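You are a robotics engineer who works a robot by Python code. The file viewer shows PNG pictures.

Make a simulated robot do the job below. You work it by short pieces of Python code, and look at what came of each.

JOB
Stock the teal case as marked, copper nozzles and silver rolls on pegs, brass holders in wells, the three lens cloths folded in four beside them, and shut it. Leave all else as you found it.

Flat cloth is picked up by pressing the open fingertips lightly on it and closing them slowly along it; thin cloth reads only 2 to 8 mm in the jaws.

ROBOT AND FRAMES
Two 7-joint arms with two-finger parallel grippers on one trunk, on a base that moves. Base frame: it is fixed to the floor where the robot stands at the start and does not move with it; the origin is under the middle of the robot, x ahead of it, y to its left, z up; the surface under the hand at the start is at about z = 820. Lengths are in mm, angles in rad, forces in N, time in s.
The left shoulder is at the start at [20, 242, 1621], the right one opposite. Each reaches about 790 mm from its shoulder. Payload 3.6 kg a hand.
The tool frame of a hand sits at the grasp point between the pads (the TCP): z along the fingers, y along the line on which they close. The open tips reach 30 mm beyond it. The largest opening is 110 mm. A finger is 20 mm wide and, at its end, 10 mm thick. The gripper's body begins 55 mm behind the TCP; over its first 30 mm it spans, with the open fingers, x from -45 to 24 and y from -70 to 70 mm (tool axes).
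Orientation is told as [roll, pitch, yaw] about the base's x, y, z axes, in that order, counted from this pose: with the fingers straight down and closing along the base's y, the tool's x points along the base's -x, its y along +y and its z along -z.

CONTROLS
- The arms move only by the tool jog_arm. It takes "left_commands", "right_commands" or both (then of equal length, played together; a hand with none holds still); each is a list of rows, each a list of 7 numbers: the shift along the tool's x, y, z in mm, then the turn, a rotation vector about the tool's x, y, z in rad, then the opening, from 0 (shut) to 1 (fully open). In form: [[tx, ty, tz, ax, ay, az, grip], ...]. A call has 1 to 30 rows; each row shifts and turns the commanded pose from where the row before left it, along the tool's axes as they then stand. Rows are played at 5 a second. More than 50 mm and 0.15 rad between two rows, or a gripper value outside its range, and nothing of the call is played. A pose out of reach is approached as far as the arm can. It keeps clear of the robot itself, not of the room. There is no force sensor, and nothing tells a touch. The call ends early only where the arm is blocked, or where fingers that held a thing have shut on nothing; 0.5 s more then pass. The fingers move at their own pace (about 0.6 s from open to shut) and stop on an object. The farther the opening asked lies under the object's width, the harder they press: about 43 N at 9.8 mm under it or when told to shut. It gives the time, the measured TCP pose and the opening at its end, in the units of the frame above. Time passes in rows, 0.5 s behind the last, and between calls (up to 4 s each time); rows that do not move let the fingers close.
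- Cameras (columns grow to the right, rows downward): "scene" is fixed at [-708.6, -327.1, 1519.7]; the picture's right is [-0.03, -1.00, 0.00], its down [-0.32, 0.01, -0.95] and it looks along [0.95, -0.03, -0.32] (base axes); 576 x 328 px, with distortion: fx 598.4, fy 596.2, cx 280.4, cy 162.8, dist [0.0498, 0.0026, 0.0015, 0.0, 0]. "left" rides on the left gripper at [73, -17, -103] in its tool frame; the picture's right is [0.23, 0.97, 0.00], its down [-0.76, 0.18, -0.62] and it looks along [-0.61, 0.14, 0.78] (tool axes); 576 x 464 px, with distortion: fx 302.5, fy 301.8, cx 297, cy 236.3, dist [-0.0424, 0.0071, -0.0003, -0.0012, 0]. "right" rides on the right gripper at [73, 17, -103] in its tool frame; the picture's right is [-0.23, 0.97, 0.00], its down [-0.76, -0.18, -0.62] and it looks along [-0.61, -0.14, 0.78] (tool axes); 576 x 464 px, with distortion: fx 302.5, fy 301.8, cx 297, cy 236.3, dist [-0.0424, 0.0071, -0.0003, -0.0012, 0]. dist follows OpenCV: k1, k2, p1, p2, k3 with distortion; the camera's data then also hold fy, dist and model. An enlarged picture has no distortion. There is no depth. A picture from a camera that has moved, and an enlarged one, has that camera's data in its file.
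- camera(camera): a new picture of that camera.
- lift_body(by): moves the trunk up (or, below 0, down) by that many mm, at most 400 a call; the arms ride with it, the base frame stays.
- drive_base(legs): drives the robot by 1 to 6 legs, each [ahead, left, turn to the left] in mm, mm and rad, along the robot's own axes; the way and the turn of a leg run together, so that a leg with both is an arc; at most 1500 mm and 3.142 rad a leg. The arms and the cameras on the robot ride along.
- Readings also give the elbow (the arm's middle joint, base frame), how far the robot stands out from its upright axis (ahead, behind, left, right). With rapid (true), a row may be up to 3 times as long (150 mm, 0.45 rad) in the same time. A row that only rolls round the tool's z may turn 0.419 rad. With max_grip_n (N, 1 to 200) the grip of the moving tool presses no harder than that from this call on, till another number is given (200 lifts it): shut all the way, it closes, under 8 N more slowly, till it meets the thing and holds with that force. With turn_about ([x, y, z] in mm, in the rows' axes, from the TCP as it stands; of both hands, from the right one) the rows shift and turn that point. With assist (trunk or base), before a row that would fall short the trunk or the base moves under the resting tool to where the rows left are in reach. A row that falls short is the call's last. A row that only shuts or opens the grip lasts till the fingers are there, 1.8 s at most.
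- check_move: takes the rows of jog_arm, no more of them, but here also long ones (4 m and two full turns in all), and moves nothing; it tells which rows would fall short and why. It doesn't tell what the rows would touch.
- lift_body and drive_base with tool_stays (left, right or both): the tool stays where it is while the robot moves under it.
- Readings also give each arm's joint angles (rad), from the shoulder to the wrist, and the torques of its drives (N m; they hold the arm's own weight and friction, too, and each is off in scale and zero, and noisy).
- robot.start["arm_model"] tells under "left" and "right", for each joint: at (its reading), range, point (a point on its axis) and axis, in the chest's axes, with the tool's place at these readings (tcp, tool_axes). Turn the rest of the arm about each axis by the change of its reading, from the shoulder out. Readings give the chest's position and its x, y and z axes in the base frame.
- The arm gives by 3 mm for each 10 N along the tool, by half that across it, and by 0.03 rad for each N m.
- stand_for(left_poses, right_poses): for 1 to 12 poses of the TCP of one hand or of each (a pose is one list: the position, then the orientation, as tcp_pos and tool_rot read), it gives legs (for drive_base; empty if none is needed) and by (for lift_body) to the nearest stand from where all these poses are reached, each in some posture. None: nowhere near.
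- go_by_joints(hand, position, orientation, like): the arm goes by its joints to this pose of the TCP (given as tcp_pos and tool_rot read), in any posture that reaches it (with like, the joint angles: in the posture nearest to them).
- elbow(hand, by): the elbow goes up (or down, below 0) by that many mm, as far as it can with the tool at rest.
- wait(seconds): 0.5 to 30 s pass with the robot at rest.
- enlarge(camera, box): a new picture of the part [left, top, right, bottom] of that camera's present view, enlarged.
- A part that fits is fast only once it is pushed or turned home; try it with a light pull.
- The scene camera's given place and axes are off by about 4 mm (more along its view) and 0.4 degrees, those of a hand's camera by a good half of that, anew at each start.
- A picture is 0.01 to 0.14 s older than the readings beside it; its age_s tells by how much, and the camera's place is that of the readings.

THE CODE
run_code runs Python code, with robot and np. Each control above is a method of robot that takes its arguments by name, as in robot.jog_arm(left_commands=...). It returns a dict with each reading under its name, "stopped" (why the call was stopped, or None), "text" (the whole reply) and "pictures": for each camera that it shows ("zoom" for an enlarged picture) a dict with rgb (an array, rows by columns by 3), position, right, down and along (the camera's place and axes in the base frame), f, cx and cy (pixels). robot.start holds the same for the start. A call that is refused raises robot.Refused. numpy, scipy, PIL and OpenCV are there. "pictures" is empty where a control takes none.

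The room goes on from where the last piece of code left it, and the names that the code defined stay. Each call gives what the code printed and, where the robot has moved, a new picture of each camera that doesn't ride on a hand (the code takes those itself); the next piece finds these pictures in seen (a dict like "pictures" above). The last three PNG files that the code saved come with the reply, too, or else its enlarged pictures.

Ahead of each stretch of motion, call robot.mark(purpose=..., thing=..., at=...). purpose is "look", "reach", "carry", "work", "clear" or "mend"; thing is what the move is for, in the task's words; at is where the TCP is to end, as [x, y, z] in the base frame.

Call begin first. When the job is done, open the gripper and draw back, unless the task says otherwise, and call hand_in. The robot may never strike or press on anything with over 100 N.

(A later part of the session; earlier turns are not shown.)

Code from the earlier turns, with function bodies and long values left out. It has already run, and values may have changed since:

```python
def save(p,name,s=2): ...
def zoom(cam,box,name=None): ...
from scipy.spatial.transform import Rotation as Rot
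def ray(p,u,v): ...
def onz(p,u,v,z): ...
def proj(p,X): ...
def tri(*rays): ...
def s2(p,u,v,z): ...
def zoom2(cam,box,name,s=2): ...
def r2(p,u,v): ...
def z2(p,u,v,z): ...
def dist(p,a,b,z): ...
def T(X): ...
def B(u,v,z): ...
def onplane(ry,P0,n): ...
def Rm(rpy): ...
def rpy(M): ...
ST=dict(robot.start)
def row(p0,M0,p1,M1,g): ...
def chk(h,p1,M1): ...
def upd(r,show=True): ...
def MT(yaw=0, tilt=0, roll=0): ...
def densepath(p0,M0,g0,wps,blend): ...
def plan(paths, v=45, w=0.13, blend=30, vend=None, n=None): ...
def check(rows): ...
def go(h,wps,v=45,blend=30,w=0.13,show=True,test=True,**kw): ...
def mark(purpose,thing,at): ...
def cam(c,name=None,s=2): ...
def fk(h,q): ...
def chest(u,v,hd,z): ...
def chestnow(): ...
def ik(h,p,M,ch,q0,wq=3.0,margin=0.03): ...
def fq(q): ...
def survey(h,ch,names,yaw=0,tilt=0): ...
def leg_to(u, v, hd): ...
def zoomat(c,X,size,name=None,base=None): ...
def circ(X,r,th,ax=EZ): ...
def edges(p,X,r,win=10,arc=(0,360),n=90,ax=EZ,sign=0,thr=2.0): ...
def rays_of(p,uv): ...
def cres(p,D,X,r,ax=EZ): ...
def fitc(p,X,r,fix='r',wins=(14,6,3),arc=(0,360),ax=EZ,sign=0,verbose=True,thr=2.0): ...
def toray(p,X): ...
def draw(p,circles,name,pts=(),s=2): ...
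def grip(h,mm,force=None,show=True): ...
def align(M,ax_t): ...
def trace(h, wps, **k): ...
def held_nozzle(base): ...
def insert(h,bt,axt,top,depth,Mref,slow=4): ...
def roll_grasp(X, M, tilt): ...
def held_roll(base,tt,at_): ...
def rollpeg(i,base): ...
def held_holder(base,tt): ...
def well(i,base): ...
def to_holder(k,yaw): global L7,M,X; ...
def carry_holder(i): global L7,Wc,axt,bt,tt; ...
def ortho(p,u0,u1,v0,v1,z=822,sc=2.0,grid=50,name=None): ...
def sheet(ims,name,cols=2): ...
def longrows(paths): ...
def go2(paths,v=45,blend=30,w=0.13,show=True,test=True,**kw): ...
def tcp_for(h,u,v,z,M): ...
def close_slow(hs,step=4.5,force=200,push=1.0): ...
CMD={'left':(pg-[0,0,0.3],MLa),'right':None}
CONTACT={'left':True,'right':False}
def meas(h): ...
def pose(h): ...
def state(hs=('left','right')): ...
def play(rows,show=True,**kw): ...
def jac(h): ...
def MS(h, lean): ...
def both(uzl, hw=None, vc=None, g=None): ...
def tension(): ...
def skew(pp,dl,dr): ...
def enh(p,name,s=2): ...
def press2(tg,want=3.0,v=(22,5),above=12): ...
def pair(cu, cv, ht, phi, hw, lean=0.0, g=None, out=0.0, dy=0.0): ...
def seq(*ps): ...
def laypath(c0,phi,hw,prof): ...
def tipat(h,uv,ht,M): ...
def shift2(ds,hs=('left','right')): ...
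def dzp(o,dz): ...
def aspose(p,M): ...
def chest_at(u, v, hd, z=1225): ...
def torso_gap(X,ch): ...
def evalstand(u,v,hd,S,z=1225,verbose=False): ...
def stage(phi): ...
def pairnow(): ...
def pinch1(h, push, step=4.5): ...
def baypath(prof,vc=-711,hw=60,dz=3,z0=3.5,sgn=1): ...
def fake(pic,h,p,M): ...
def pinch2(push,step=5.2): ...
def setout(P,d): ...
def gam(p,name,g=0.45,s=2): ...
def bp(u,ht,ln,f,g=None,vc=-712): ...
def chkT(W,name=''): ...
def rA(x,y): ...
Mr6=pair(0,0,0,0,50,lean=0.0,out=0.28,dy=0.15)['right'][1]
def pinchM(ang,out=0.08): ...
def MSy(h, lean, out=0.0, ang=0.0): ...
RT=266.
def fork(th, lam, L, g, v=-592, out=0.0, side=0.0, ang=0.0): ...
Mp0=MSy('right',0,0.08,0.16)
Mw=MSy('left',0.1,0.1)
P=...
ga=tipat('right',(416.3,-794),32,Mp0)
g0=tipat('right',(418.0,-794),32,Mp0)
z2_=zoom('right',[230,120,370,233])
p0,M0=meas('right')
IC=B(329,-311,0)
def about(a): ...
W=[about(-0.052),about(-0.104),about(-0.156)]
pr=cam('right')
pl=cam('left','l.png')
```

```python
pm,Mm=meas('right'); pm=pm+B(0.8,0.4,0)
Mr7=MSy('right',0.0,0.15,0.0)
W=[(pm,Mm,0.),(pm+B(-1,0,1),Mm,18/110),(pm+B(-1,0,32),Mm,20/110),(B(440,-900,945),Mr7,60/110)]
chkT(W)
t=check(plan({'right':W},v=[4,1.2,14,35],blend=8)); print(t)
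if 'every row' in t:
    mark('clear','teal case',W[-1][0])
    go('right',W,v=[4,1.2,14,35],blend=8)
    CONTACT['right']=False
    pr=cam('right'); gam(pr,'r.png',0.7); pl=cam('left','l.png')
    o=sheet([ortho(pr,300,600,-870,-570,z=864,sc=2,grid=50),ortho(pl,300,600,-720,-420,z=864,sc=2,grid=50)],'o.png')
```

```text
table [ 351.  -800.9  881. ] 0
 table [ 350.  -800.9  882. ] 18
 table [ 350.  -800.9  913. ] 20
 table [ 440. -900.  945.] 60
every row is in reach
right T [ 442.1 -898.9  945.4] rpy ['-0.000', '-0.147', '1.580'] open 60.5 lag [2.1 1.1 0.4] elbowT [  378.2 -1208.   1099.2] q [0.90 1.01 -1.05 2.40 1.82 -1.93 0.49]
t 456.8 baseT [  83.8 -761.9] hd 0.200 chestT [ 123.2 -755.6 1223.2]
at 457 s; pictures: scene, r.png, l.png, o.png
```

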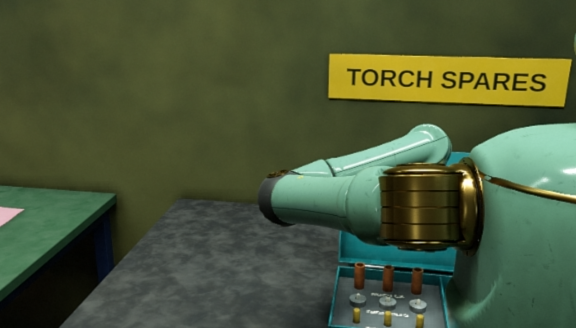

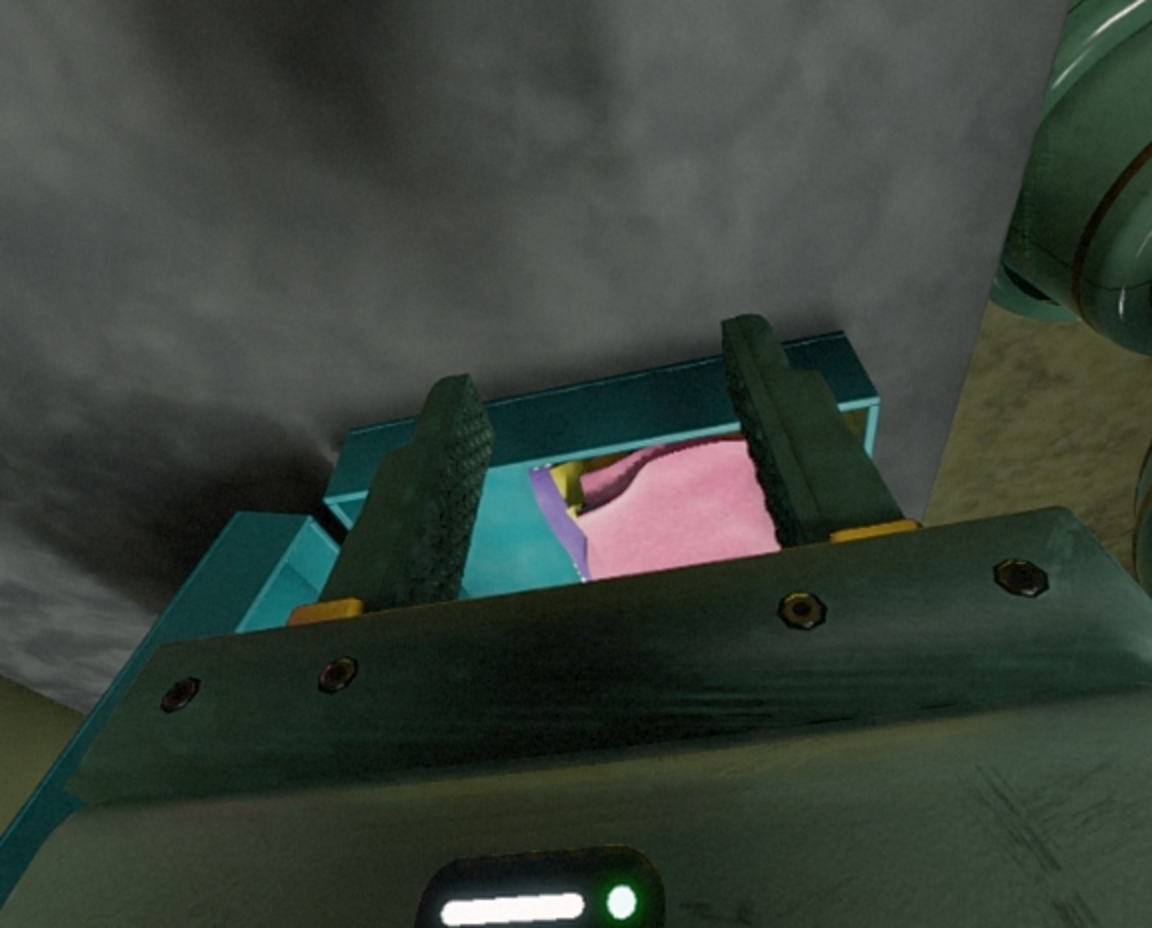

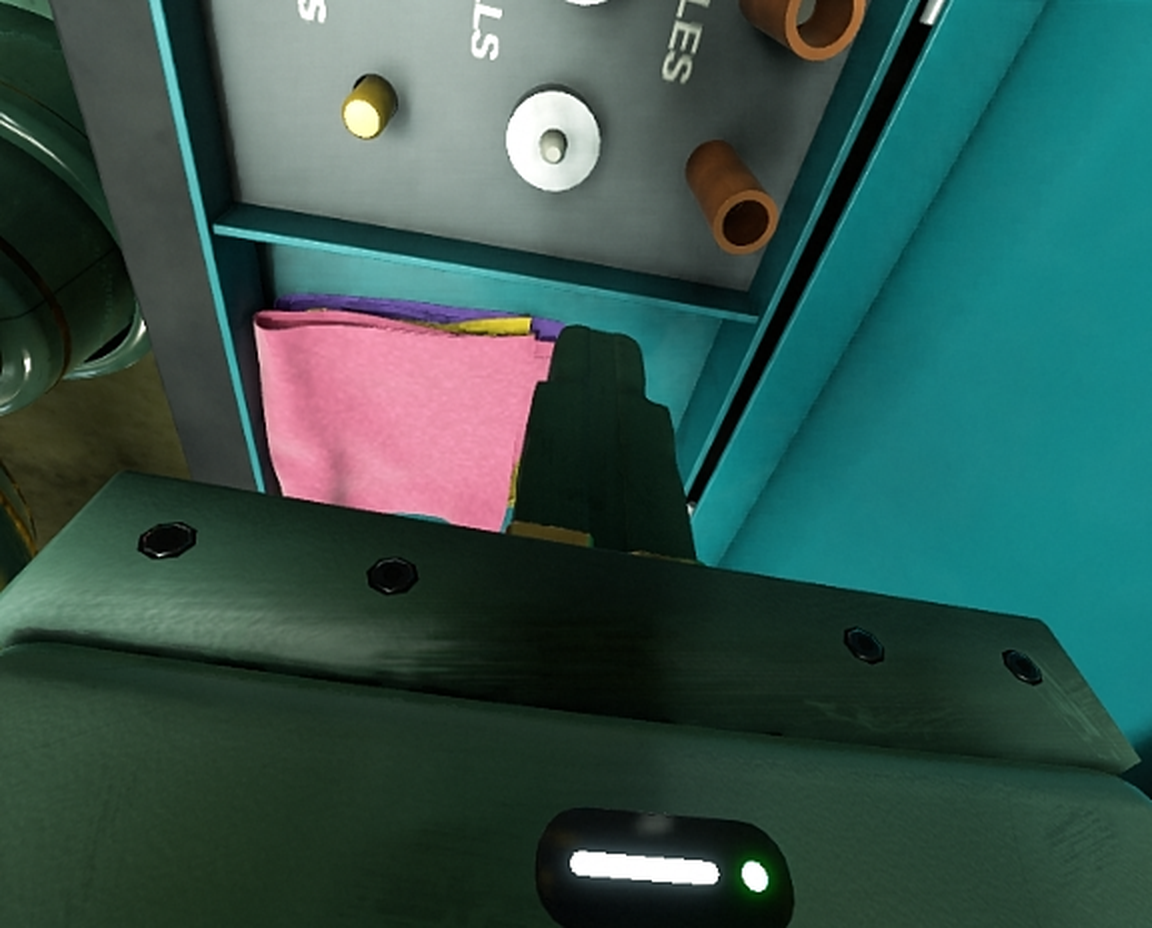

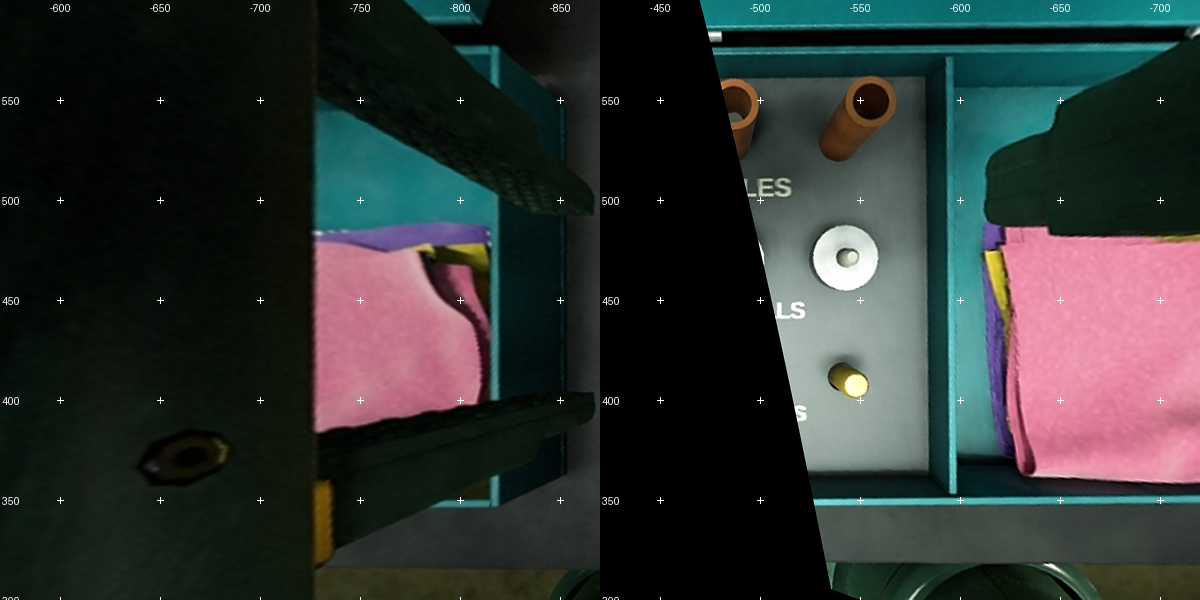

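```python
z3=zoom('right',[250,205,346,282]); gam(z3,'z3.png',0.7)
z1=zoom2('left',[115,125,295,270],'z1.png')
zs=zoom2('scene',[325,235,465,328],'zs.png')
HG=np.array([582.,867.])
def arc(l0,l1,out,v=-588):
    return [fork(th,l0+(l1-l0)*k,15,20,v=v,out=out*(0.3+0.7*k)) for th,k in ((105,0),(92,.06),(80,.15),(67,.25),(55,.36),(41,.5),(28,.66),(14,.83),(0,1))]
def evalarc(u,v,hd,z,A):
    ch=chest_at(u,v,hd,z); q=np.array(ST['left_joint angles']); E=0;G=1e9;Q=[]
    for i,w_ in enumerate(A):
        q,e,el=ik('left',w_[0],w_[1],ch,q,wq=1.0)
        if i==0: q,e,el=ik('left',w_[0],w_[1],ch,q,wq=1.0)
        E=max(E,e); G=min(G,torso_gap(w_[0]-235*w_[1][:,2],ch)-45); Q.append(q)
    Q=np.array(Q); return round(E,1),round(G),np.round([Q[:,3].min(),Q[:,3].max()],2),np.round(np.abs(np.diff(Q,axis=0)).max(),2)
for l0,l1 in ((25,58),(35,58)):
  for u in (-20,-70,-110):
    for z in (1225,1310):
        for out in (0.1,0.3):
            print(l0,l1,u,z,out,evalarc(u,-762+(u-84)*0.2,0.2,z,arc(l0,l1,out)))
print(fk('left',np.array(ST['left_joint angles']))[2][1], T(chestnow()[0]+chestnow()[1]@fk('left',np.array(ST['left_joint angles']))[2][1]))
```

```text
25 58 -20 1225 0.1 (np.float64(19.0), 24, array([0.8, 2.5]), np.float64(0.58))
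25 58 -20 1225 0.3 (np.float64(17.0), 73, array([0.8, 2.5]), np.float64(0.58))
25 58 -20 1310 0.1 (np.float64(0.0), 24, array([0.9, 2.4]), np.float64(0.48))
25 58 -20 1310 0.3 (np.float64(0.0), 73, array([0.9, 2.4]), np.float64(0.48))
25 58 -70 1225 0.1 (np.float64(282.7), 65, array([0.1, 2.2]), np.float64(2.53))
25 58 -70 1225 0.3 (np.float64(258.1), 111, array([0.1, 0.2]), np.float64(1.73))
25 58 -70 1310 0.1 (np.float64(248.3), 65, array([0.1, 1.9]), np.float64(2.96))
25 58 -70 1310 0.3 (np.float64(236.4), 111, array([0.1, 1.9]), np.float64(2.08))
25 58 -110 1225 0.1 (np.float64(254.0), 100, array([0.1, 0.2]), np.float64(2.63))
25 58 -110 1225 0.3 (np.float64(232.7), 144, array([0.1, 0.2]), np.float64(1.81))
25 58 -110 1310 0.1 (np.float64(220.2), 100, array([0.1, 1.8]), np.float64(2.51))
25 58 -110 1310 0.3 (np.float64(208.9), 144, array([0.1, 1.8]), np.float64(1.74))
35 58 -20 1225 0.1 (np.float64(23.1), 24, array([1.1, 2.5]), np.float64(0.68))
35 58 -20 1225 0.3 (np.float64(20.8), 73, array([1.1, 2.5]), np.float64(0.68))
35 58 -20 1310 0.1 (np.float64(0.0), 24, array([1.1, 2.4]), np.float64(0.38))
35 58 -20 1310 0.3 (np.float64(0.0), 73, array([1.1, 2.4]), np.float64(0.43))
35 58 -70 1225 0.1 (np.float64(0.0), 65, array([0.6, 2.4]), np.float64(0.58))
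35 58 -70 1225 0.3 (np.float64(0.0), 111, array([0.6, 2.4]), np.float64(0.57))
35 58 -70 1310 0.1 (np.float64(0.0), 65, array([0.7, 2.2]), np.float64(0.56))
35 58 -70 1310 0.3 (np.float64(0.0), 111, array([0.7, 2.2]), np.float64(0.56))
35 58 -110 1225 0.1 (np.float64(257.8), 100, array([0.1, 0.2]), np.float64(2.41))
35 58 -110 1225 0.3 (np.float64(233.7), 144, array([0.1, 0.2]), np.float64(1.68))
35 58 -110 1310 0.1 (np.float64(228.3), 100, array([0.1, 1.8]), np.float64(2.63))
35 58 -110 1310 0.3 (np.float64(213.5), 144, array([0.1, 1.8]), np.float64(1.89))
[ 19.6 242.1   0.2] [  94.6 -514.4 1221.1]
at 457 s; pictures: z3.png, z1.png, zs.png
```

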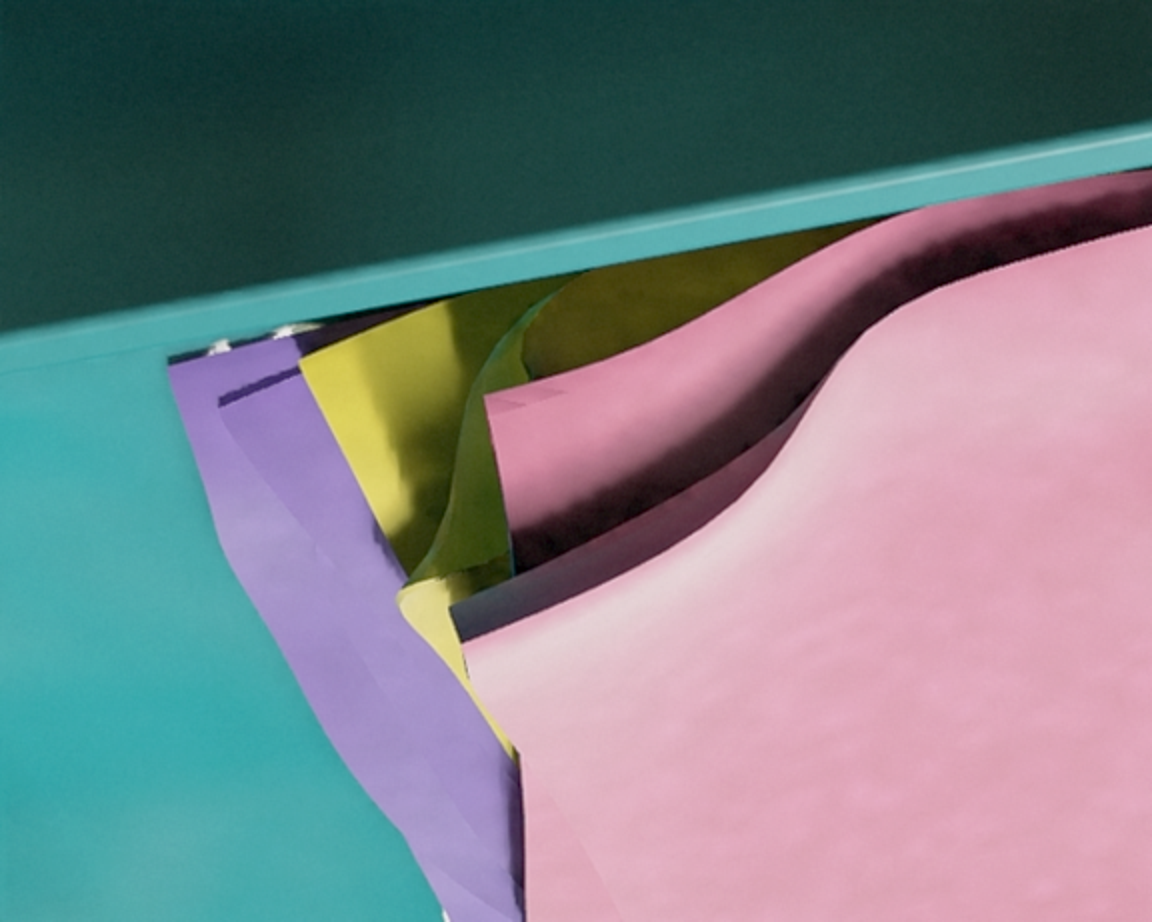

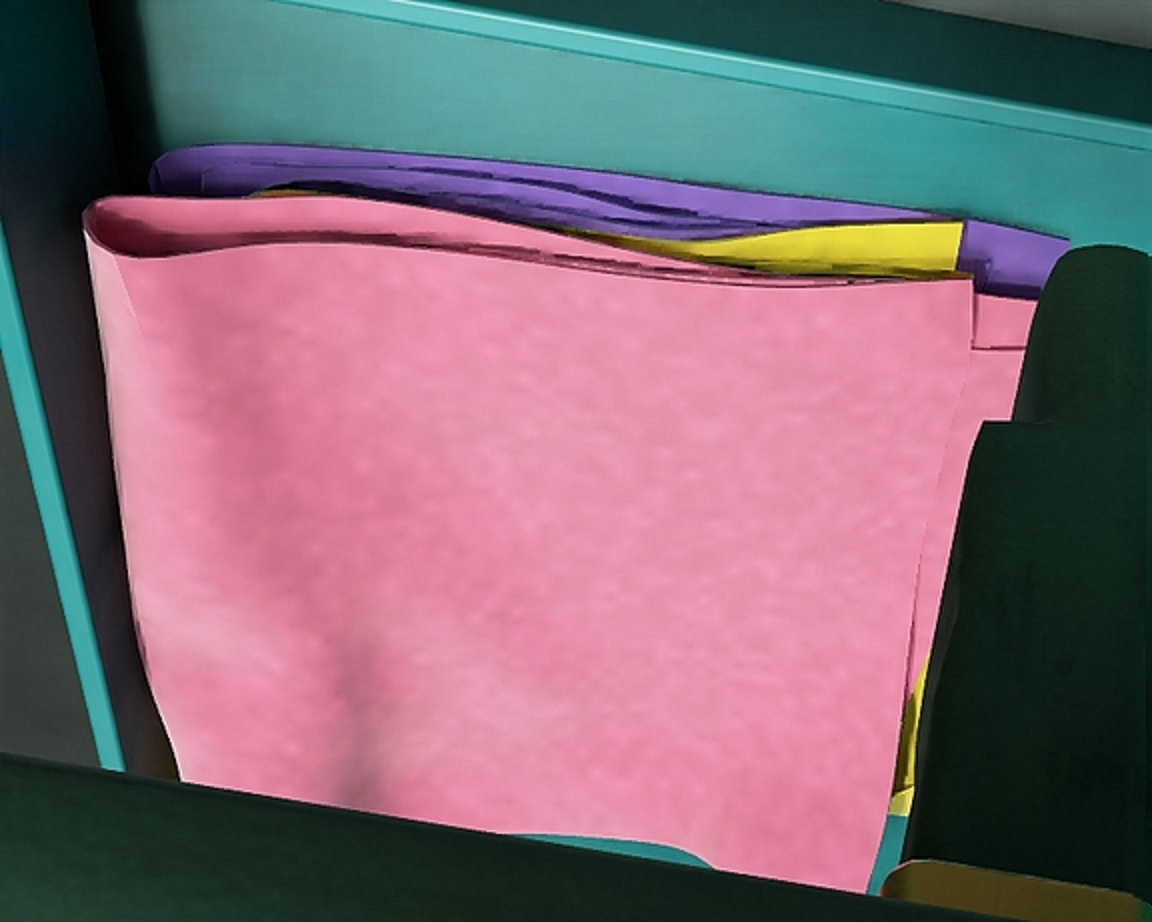

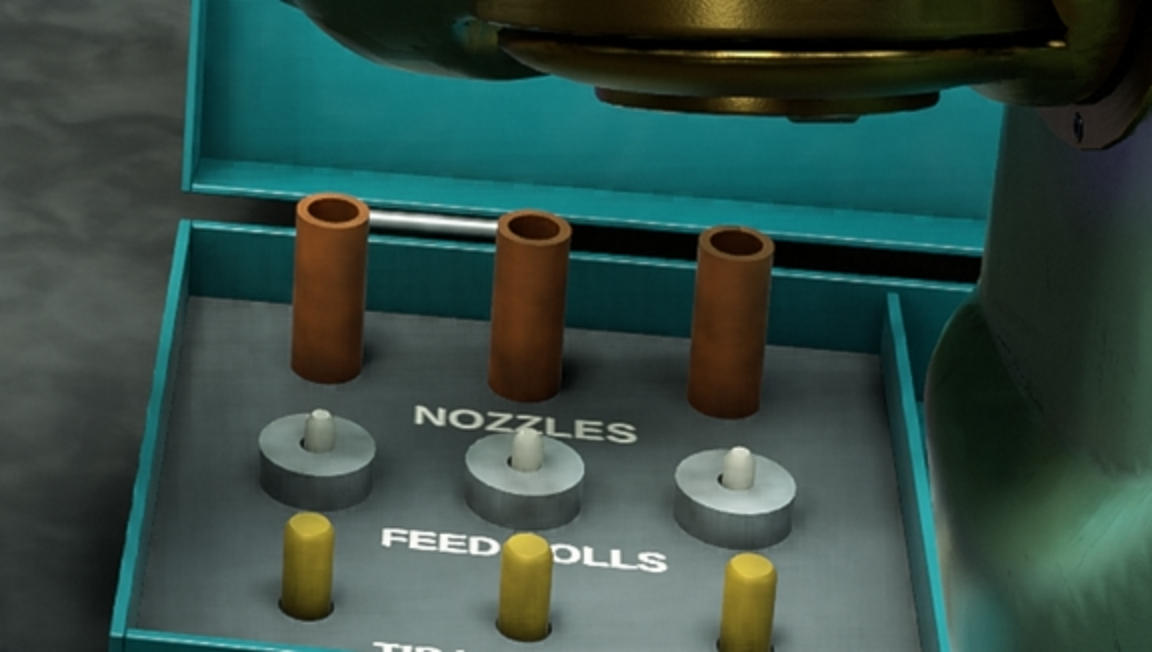

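```python
mark('reach','lid of the teal case',B(345,-588,1100))
r=robot.drive_base(legs=[[-125.,0.,0.]]); upd(r,False); print(r['stopped'])
r=robot.lift_body(by=100); upd(r); print(r['stopped'])
CMD['left']=meas('left'); CMD['right']=meas('right')
A=arc(33,58,0.25)
pre=fork(105,33,-55,34,v=-588,out=0.075,side=-32)
chkT([pre]+A)
print(check(longrows({'left':[pre]+A}))); trace('left',[pre]+A)
pl=cam('left','l.png'); zs=zoom2('scene',[315,120,535,245],'zs.png')
```

```text
None
left T [ 358.8 -585.3 1100.2] rpy ['0.103', '-0.096', '-1.580'] open 0.0 lag [-121.2  -25.3  100.2] elbowT [ 175.1 -328.  1285. ] q [1.48 0.65 -1.50 1.93 1.96 -1.76 0.04]
right T [ 321.4 -923.4 1045.3] rpy ['-0.005', '-0.150', '1.579'] open 60.5 lag [-118.6  -23.4  100.3] elbowT [  254.8 -1234.   1233. ] q [1.08 1.03 -1.29 2.32 1.79 -1.76 0.41]
t 460.1 baseT [ -42.4 -785.2] hd 0.198 chestT [ -19.8 -784.8 1322.7]
None
 table [ 603.4 -585.8 1194.4] 34
 table [ 635.7 -585.8 1131.9] 20
 table [ 578.3 -585.4 1142. ] 20
 table [ 523.9 -585.  1138.6] 20
 table [ 467.  -584.4 1121.9] 20
 table [ 418.9 -583.9 1095.2] 20
 table [ 371.2 -583.1 1052.1] 20
 table [ 337.2 -582.3 1002.5] 20
 table [ 314.2 -581.4  942.3] 20
 table [ 306.6 -580.6  878.4] 20
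every row is in reach
   [ 603.4 -585.8 1194.4] [1.61 0.24 -1.42 1.04 1.61 -1.38 -0.57] err 0 [ 245.8 -436.8 1321.4]
   [ 635.7 -585.8 1131.9] [1.52 0.09 -1.42 0.71 1.55 -1.20 -0.80] err 0 [ 257.2 -482.1 1293.1]
   [ 578.3 -585.4 1142. ] [1.52 0.35 -1.47 1.25 1.47 -1.28 -0.46] err 0 [ 231.6 -406.7 1293. ]
   [ 523.9 -585.  1138.6] [1.50 0.51 -1.49 1.59 1.37 -1.31 -0.26] err 0 [ 204.7 -362.6 1287.3]
   [ 467.  -584.4 1121.9] [1.43 0.65 -1.50 1.88 1.23 -1.34 -0.08] err 0 [ 174.9 -329.8 1272.6]
   [ 418.9 -583.9 1095.2] [1.33 0.75 -1.52 2.09 1.04 -1.34 0.04] err 0 [ 146.1 -308.8 1250.5]
   [ 371.2 -583.1 1052.1] [1.16 0.84 -1.56 2.23 0.74 -1.30 0.14] err 0 [ 110.7 -294.5 1218.3]
   [ 337.2 -582.3 1002.5] [0.98 0.89 -1.62 2.24 0.37 -1.19 0.21] err 0 [  77.5 -290.  1188. ]
   [ 314.2 -581.4  942.3] [0.80 0.88 -1.67 2.12 -0.03 -1.03 0.32] err 0 [  51.2 -295.8 1158.2]
   [ 306.6 -580.6  878.4] [0.66 0.82 -1.69 1.89 -0.43 -0.89 0.52] err 0 [  38.9 -313.8 1127.8]
at 460 s; pictures: scene, l.png, zs.png
```

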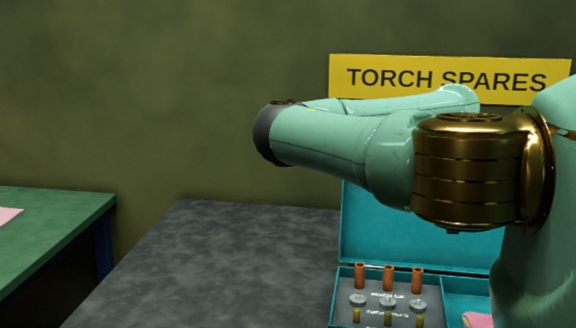

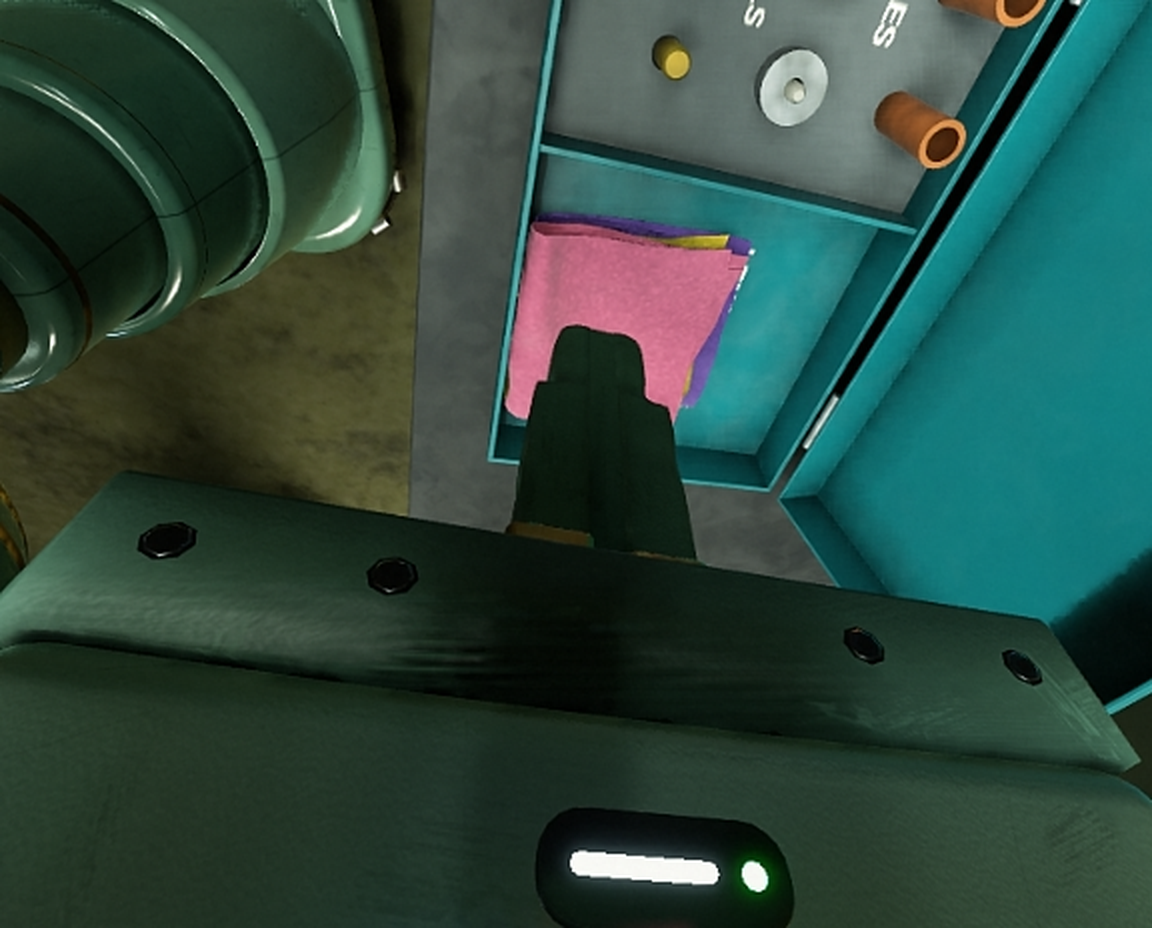

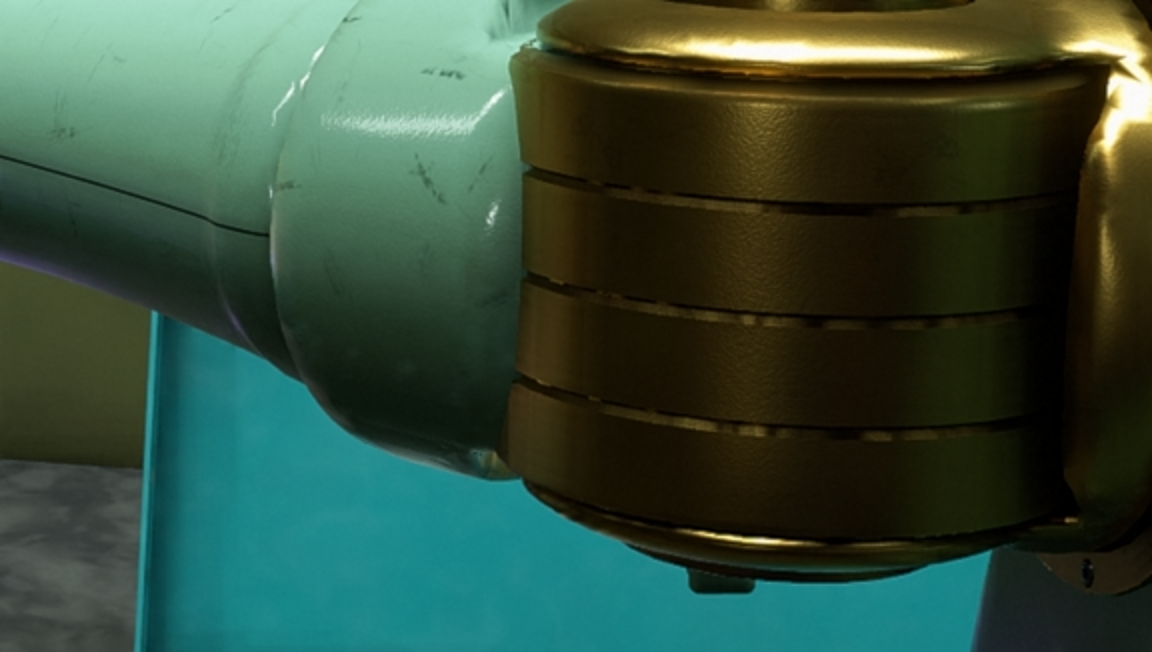

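```python
W=[(B(500,-586,1175),MSy('left',0.42,0.08),28/110),pre]
chkT(W)
mark('reach','lid of the teal case',pre[0])
go('left',W,v=42,blend=40)
pl=cam('left','l.png'); plA=pl; pr=cam('right','r.png')
E=lambda th,r=RT,n=0: (HG[0]-r*np.cos(np.radians(th))+n*np.sin(np.radians(th)),HG[1]+r*np.sin(np.radians(th))+n*np.cos(np.radians(th)))
e=E(105); print(e,proj(pl,np.array([B(e[0],-549,e[1]),B(e[0],-649,e[1])]))*2)
```

```text
table [ 500. -586. 1175.] 28
 table [ 603.4 -585.8 1194.4] 34
left T [ 602.8 -585.1 1193.7] rpy ['0.569', '-0.061', '-1.610'] open 32.9 lag [-0.6  0.7 -0.7] elbowT [ 246.3 -441.3 1306. ] q [1.54 0.22 -1.28 1.03 1.54 -1.48 -0.58]
t 462.3 baseT [ -42.4 -785.2] hd 0.198 chestT [ -20.7 -784.7 1322.8]
(np.float64(650.8458659972705), np.float64(1123.9362697928923)) [[640.5 157.9]
 [568.  431.9]]
at 462 s; pictures: scene, l.png, r.png
```

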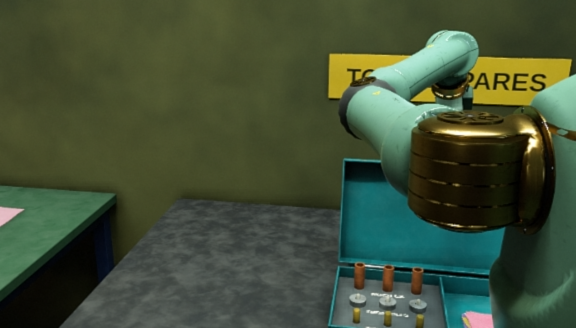

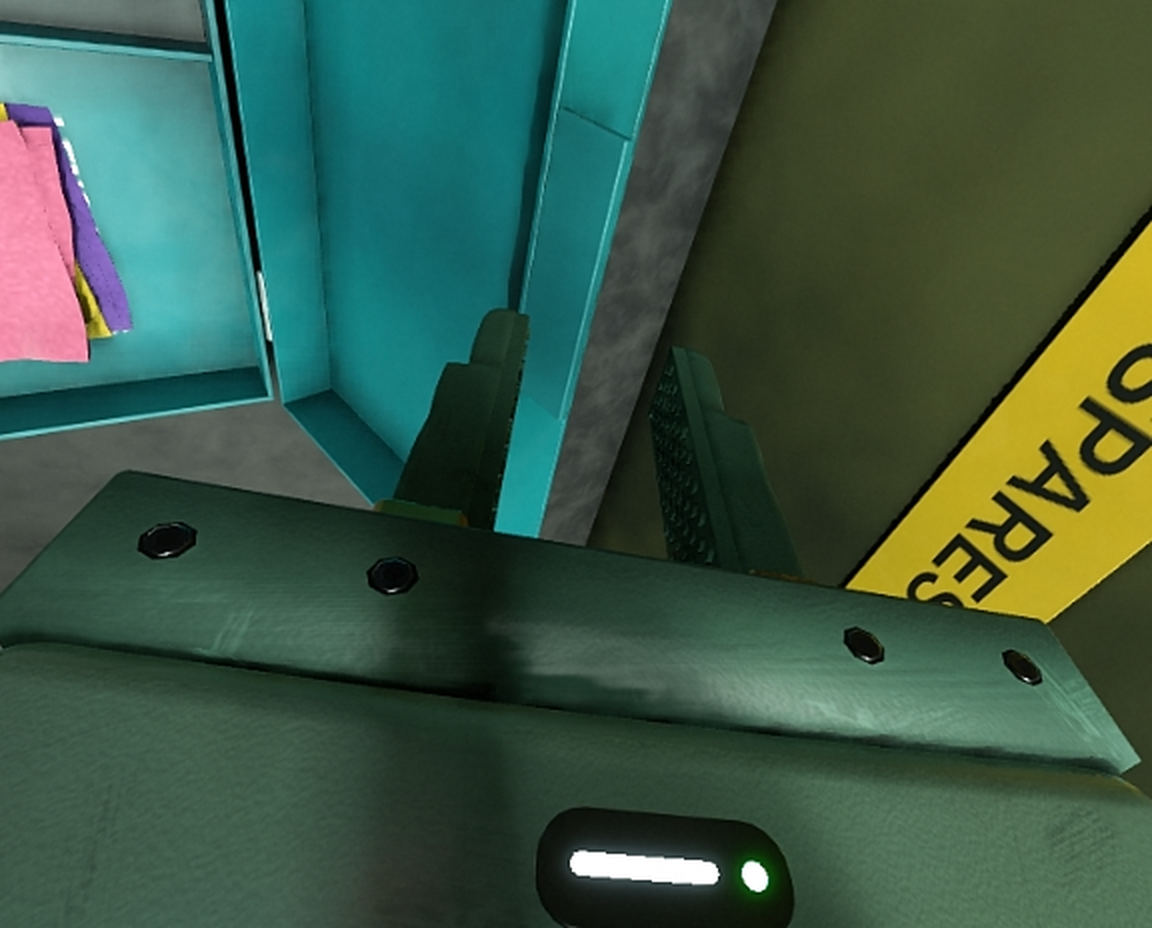

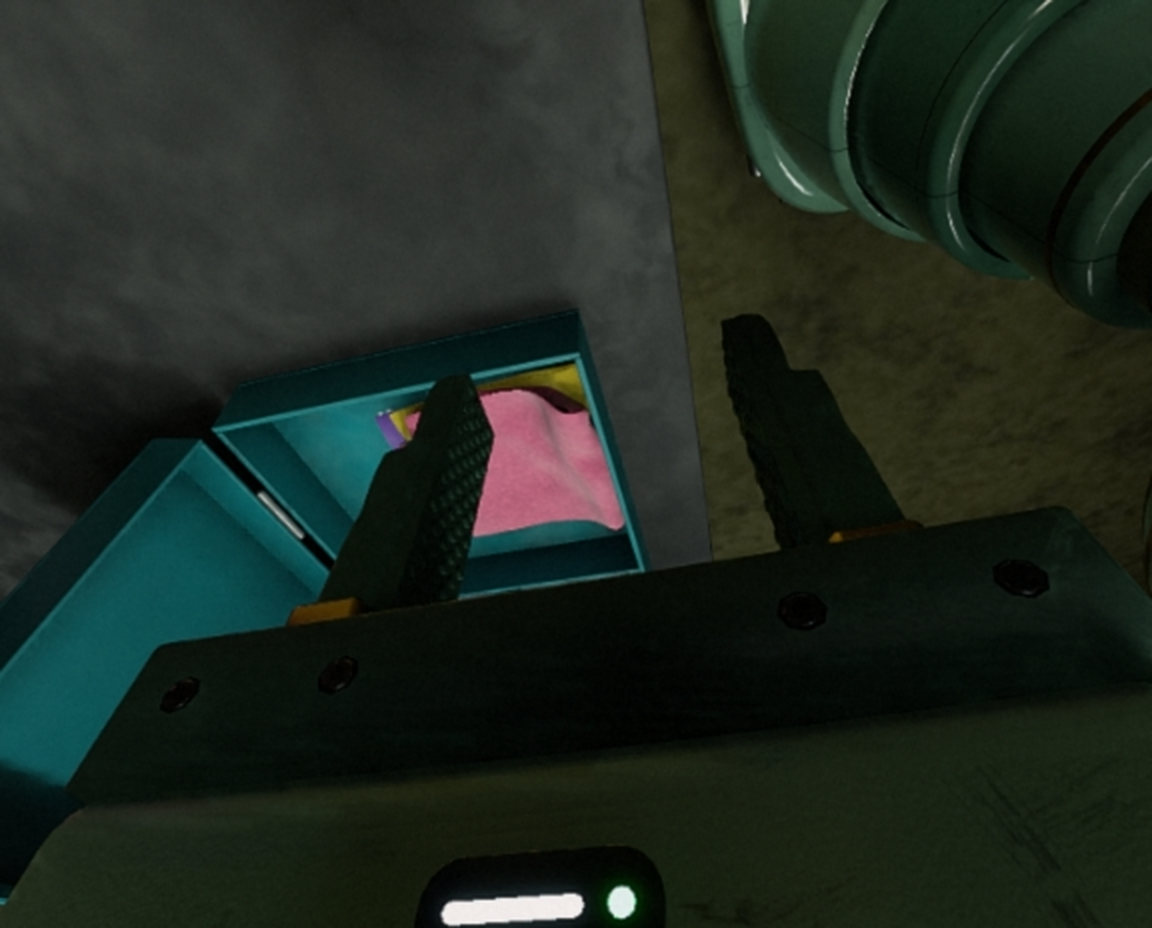

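```python
z1=zoom2('left',[215,35,365,225],'z1.png')
from scipy.optimize import least_squares
def res(x,w):
    P_=np.array([B(x[0],x[2]+w/2,x[1]),B(x[0],x[2]-w/2,x[1])]); return (proj(pl,P_)*2+0.5-np.array([[630,141],[560,417]])).ravel()
for w in (96,100,104):
    s=least_squares(res,[650,1124,-599],args=(w,)); print(w,s.x,np.round(s.fun,1))
    o_,d_=r2(pl,563,107); o_=T(o_); d_=T(d_); t_=(s.x[2]+w/2-o_[1])/d_[1]; print('  root',o_+t_*d_)
for nm,px,z in (('hinge a',(258,272),867),('hinge b',(270,341),867),('back right',(272,400),864),('div back',(212,58),864)): print(nm,T(z2(pl,*px,z)))
for nm,l_,r_ in (('back right',(272,400),(213,429)),('lid rim corner',(284,403),(203,438)),('hinge end',(270,341),(260,494))):
    X,e_=tri(r2(pl,*l_),r2(pr,*r_)); print(nm,T(X),np.round(e_,1))
```

```text
96 [ 646.  1123.3 -593. ] [-0.6 -0.1  0.8  0.2]
  root [ 639.8 -545.  1097.1]
100 [ 650.6 1117.3 -596.7] [-0.6 -0.1  0.8  0.2]
  root [ 644.1 -546.7 1090. ]
104 [ 655.1 1111.4 -600.3] [-0.6 -0.1  0.8  0.2]
  root [ 648.4 -548.3 1083. ]
hinge a [ 580.6 -711.7  867. ]
hinge b [ 582. -763.  867.]
back right [ 577.9 -815.8  864. ]
div back [ 573.2 -595.1  864. ]
back right [ 577.8 -817.5  861.3] [0.5 0.5]
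lid rim corner [ 584.2 -816.6  866.9] [1.5 1.5]
hinge end [ 581.2 -762.4  866.9] [0.9 0.9]
at 462 s; pictures: z1.png
```

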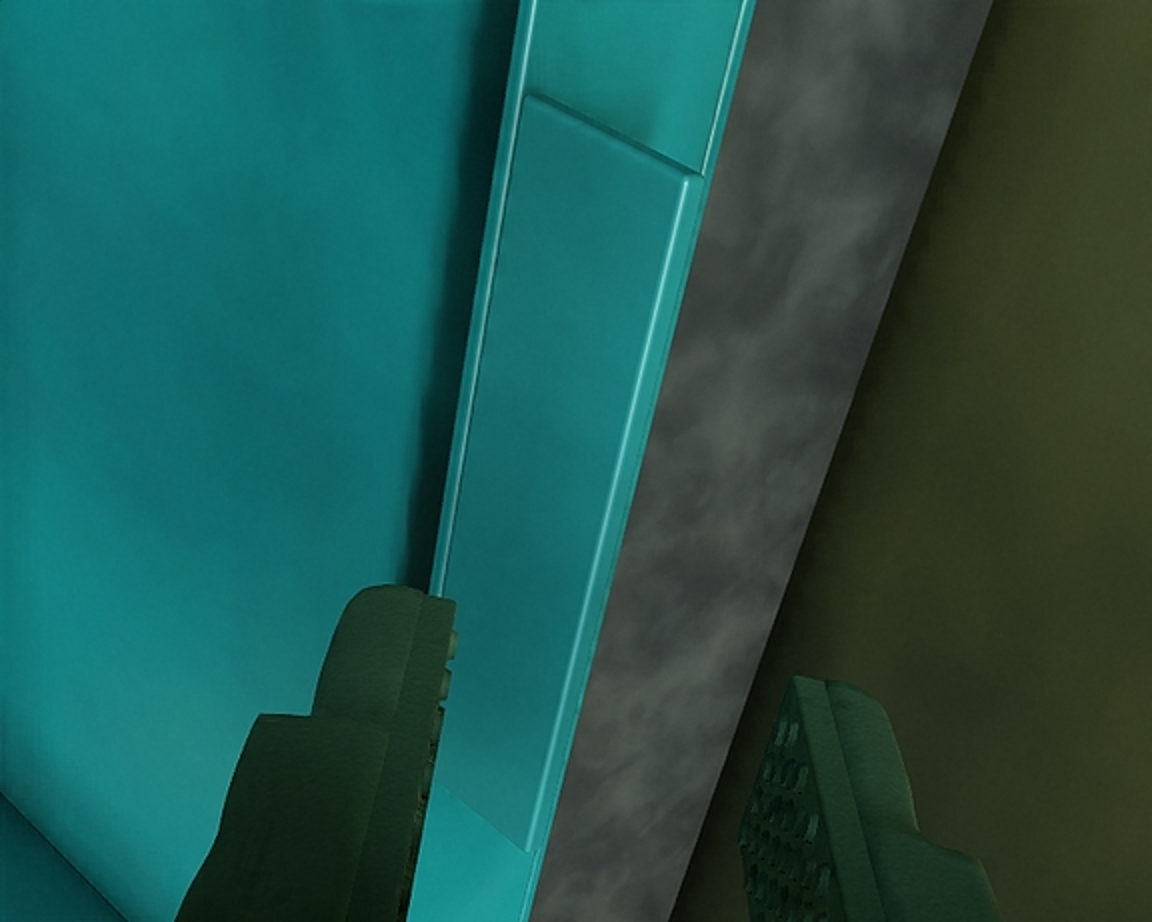

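```python
HG=np.array([581.,866.]); RT=260.
VF=-592
f0=fork(105.3,33,15,34,v=VF,out=0.075)
a_=f0[1][:,2]
W=[(f0[0]-38*a_,f0[1],34/110),f0]
chkT(W)
mark('reach','lid of the teal case',f0[0])
go('left',W,v=[18,10],blend=10)
pl=cam('left','l.png'); z1=zoom2('left',[225,95,375,245],'z1.png')
X,e_=tri(r2(plA,630,141),r2(plA,630,141)) if False else (None,None)
```

```text
table [ 613.8 -586.9 1156.5] 34
 table [ 634.4 -589.8 1124.7] 34
left T [ 634.9 -590.5 1125. ] rpy ['0.583', '-0.068', '-1.611'] open 32.9 lag [ 0.5 -0.7  0.3] elbowT [ 255.  -485.1 1277.1] q [1.45 0.08 -1.28 0.73 1.43 -1.25 -0.79]
t 464.7 baseT [ -42.4 -785.2] hd 0.198 chestT [ -20.5 -784.9 1322.8]
at 465 s; pictures: scene, l.png, z1.png
```

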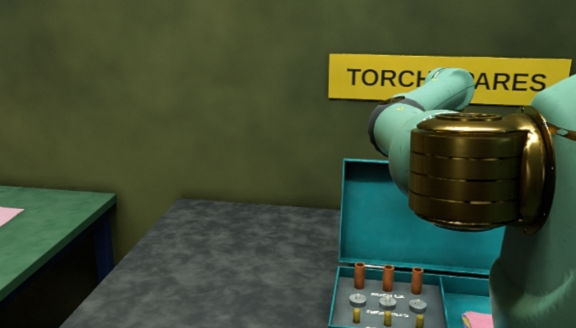

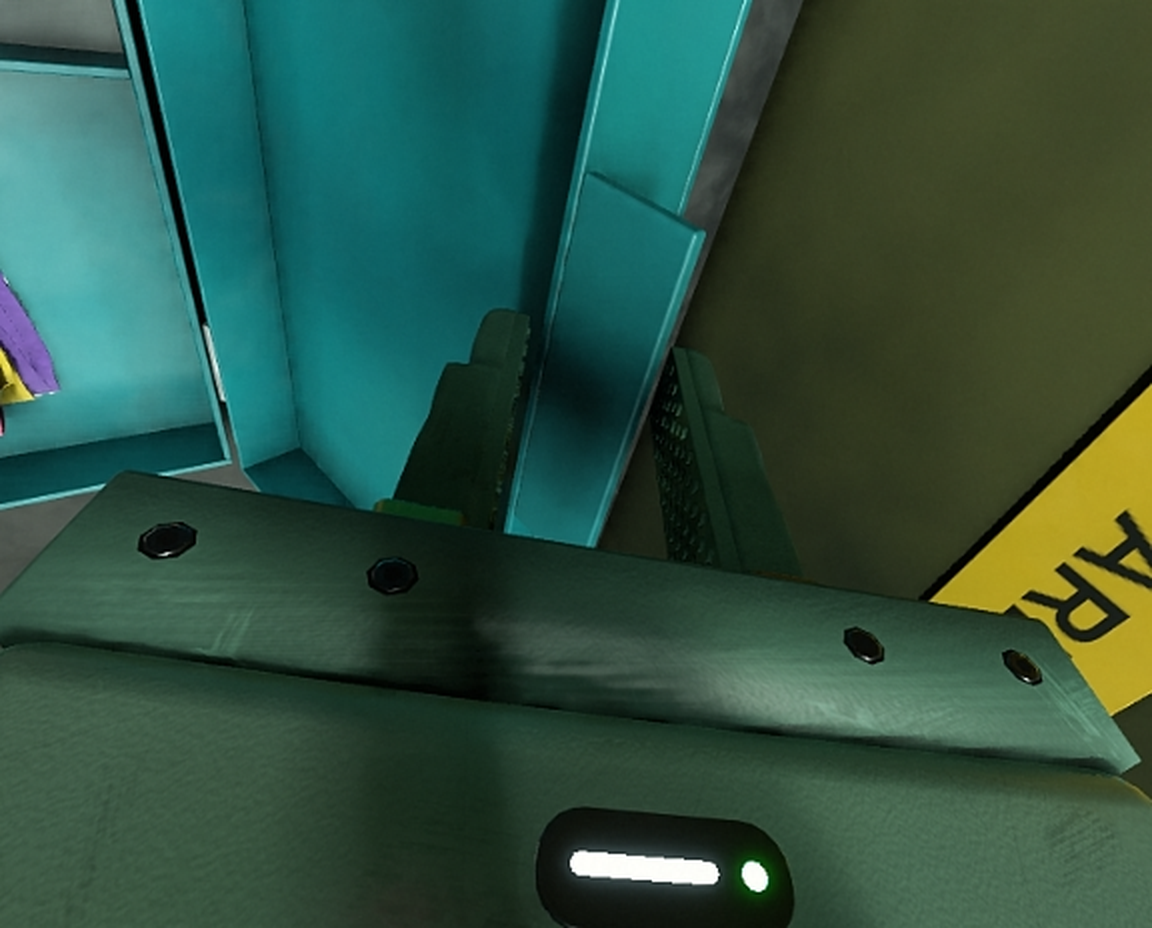

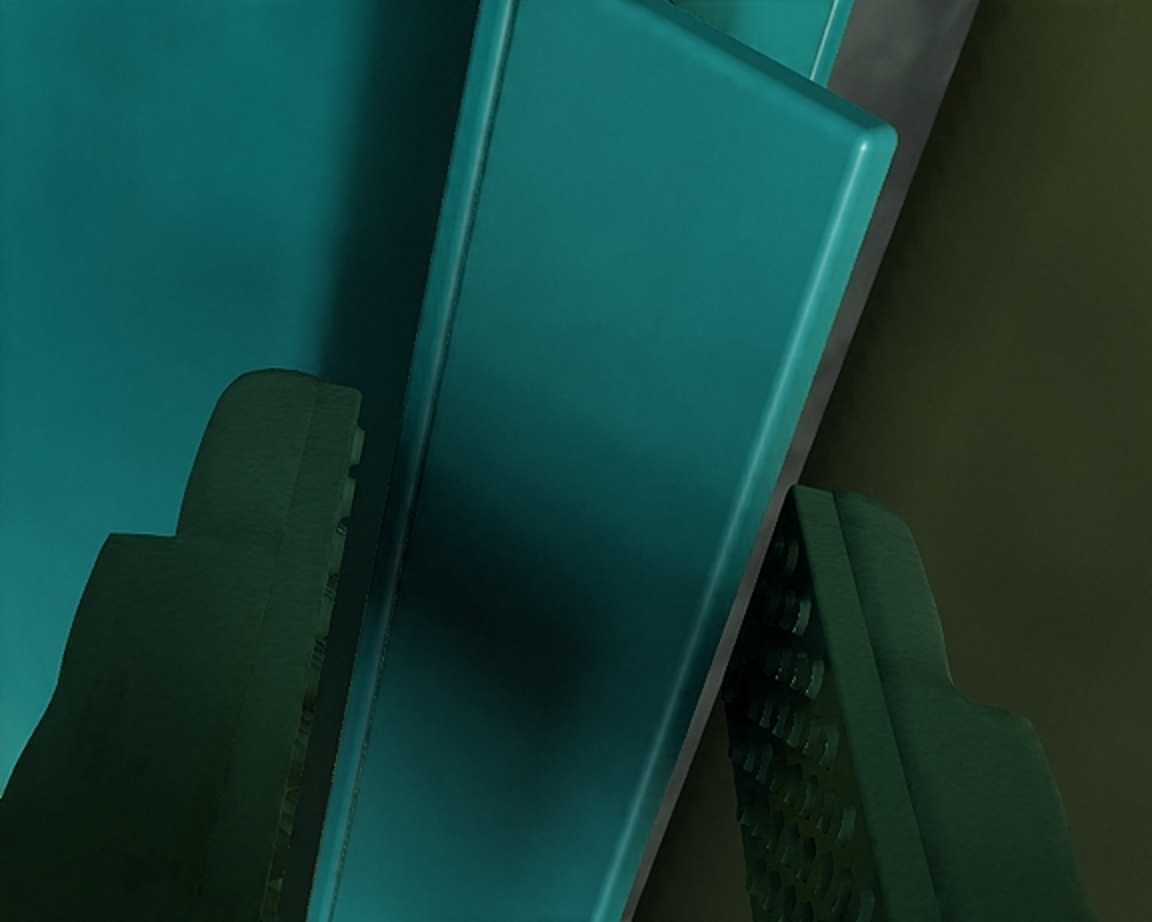

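```python
for nm,a,b in (('end',(630,141),(704,233)),('root',(563,107),(590,173))):
    X,e_=tri(r2(plA,*a),r2(pl,*b)); x=T(X); print(nm,x,np.round(e_,1),'r',np.hypot(x[0]-HG[0],x[2]-HG[1]))
    if nm=='end': rr=np.hypot(x[0]-HG[0],x[2]-HG[1])
def fk_(th):
    lam=np.interp(th,[0,14,28,55,80,105.3],[62,56,51,43,37,33]); psi=np.radians(lam+th-90)
    L=np.interp(th,[0,25,105],[12,15,15]); g=L*abs(np.tan(psi))+4/np.cos(psi)+np.interp(th,[0,40,90,105],[6.5,9,9,11])
    return fork(th,lam,L,max(g,15),v=VF,out=np.interp(th,[0,105],[0.25,0.075]))
A1=[fk_(t) for t in (97,89,81,73,65,57,49,42)]; A2=[fk_(t) for t in (35,28,21,14,7,0)]
chkT(A1+A2)
t=check(longrows({'left':A1+A2})); print(t)
if 'every row' in t and abs(rr-RT)<5:
    mark('work','shut the lid of the teal case',A1[-1][0])
    go('left',A1,v=[10,14,14,18,20,20,20,18],blend=18)
    CONTACT['left']=True
    pl=cam('left','l.png'); z1=zoom2('left',[225,95,375,245],'z1.png'); pr=cam('right','r.png')
```

```text
end [ 648.4 -545.7 1120.5] [0.2 0.2] r 263.28173231242766
root [ 643.2 -546.6 1091.1] [0.3 0.3] r 233.50350669107266
 table [ 598.9 -589.4 1132.6] 28
 table [ 563.6 -589.  1135. ] 24
 table [ 528.3 -588.6 1132.3] 21
 table [ 493.4 -588.2 1124.3] 19
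 table [ 460.  -587.8 1111.4] 17
 table [ 428.6 -587.4 1094. ] 16
 table [ 399.8 -587.  1072.2] 15
 table [ 377.3 -586.6 1050. ] 15
 table [ 357.7 -586.3 1025.2] 15
 table [ 341.2 -585.9  998.2] 15
 table [ 327.6 -585.6  969.6] 16
 table [ 317.2 -585.3  939.7] 17
 table [ 310.4 -584.9  908.5] 17
 table [ 307.4 -584.6  876.8] 17
every row is in reach
left T [ 376.3 -585.9 1050.4] rpy ['0.820', '-0.122', '-1.703'] open 16.6 lag [-1.   0.8  0.4] elbowT [  99.  -299.5 1195.3] q [1.03 0.83 -1.43 2.21 0.72 -1.29 0.04]
t 468.8 baseT [ -42.4 -785.2] hd 0.198 chestT [ -20.7 -784.9 1323.2]
at 469 s; pictures: scene, l.png, z1.png, r.png
```

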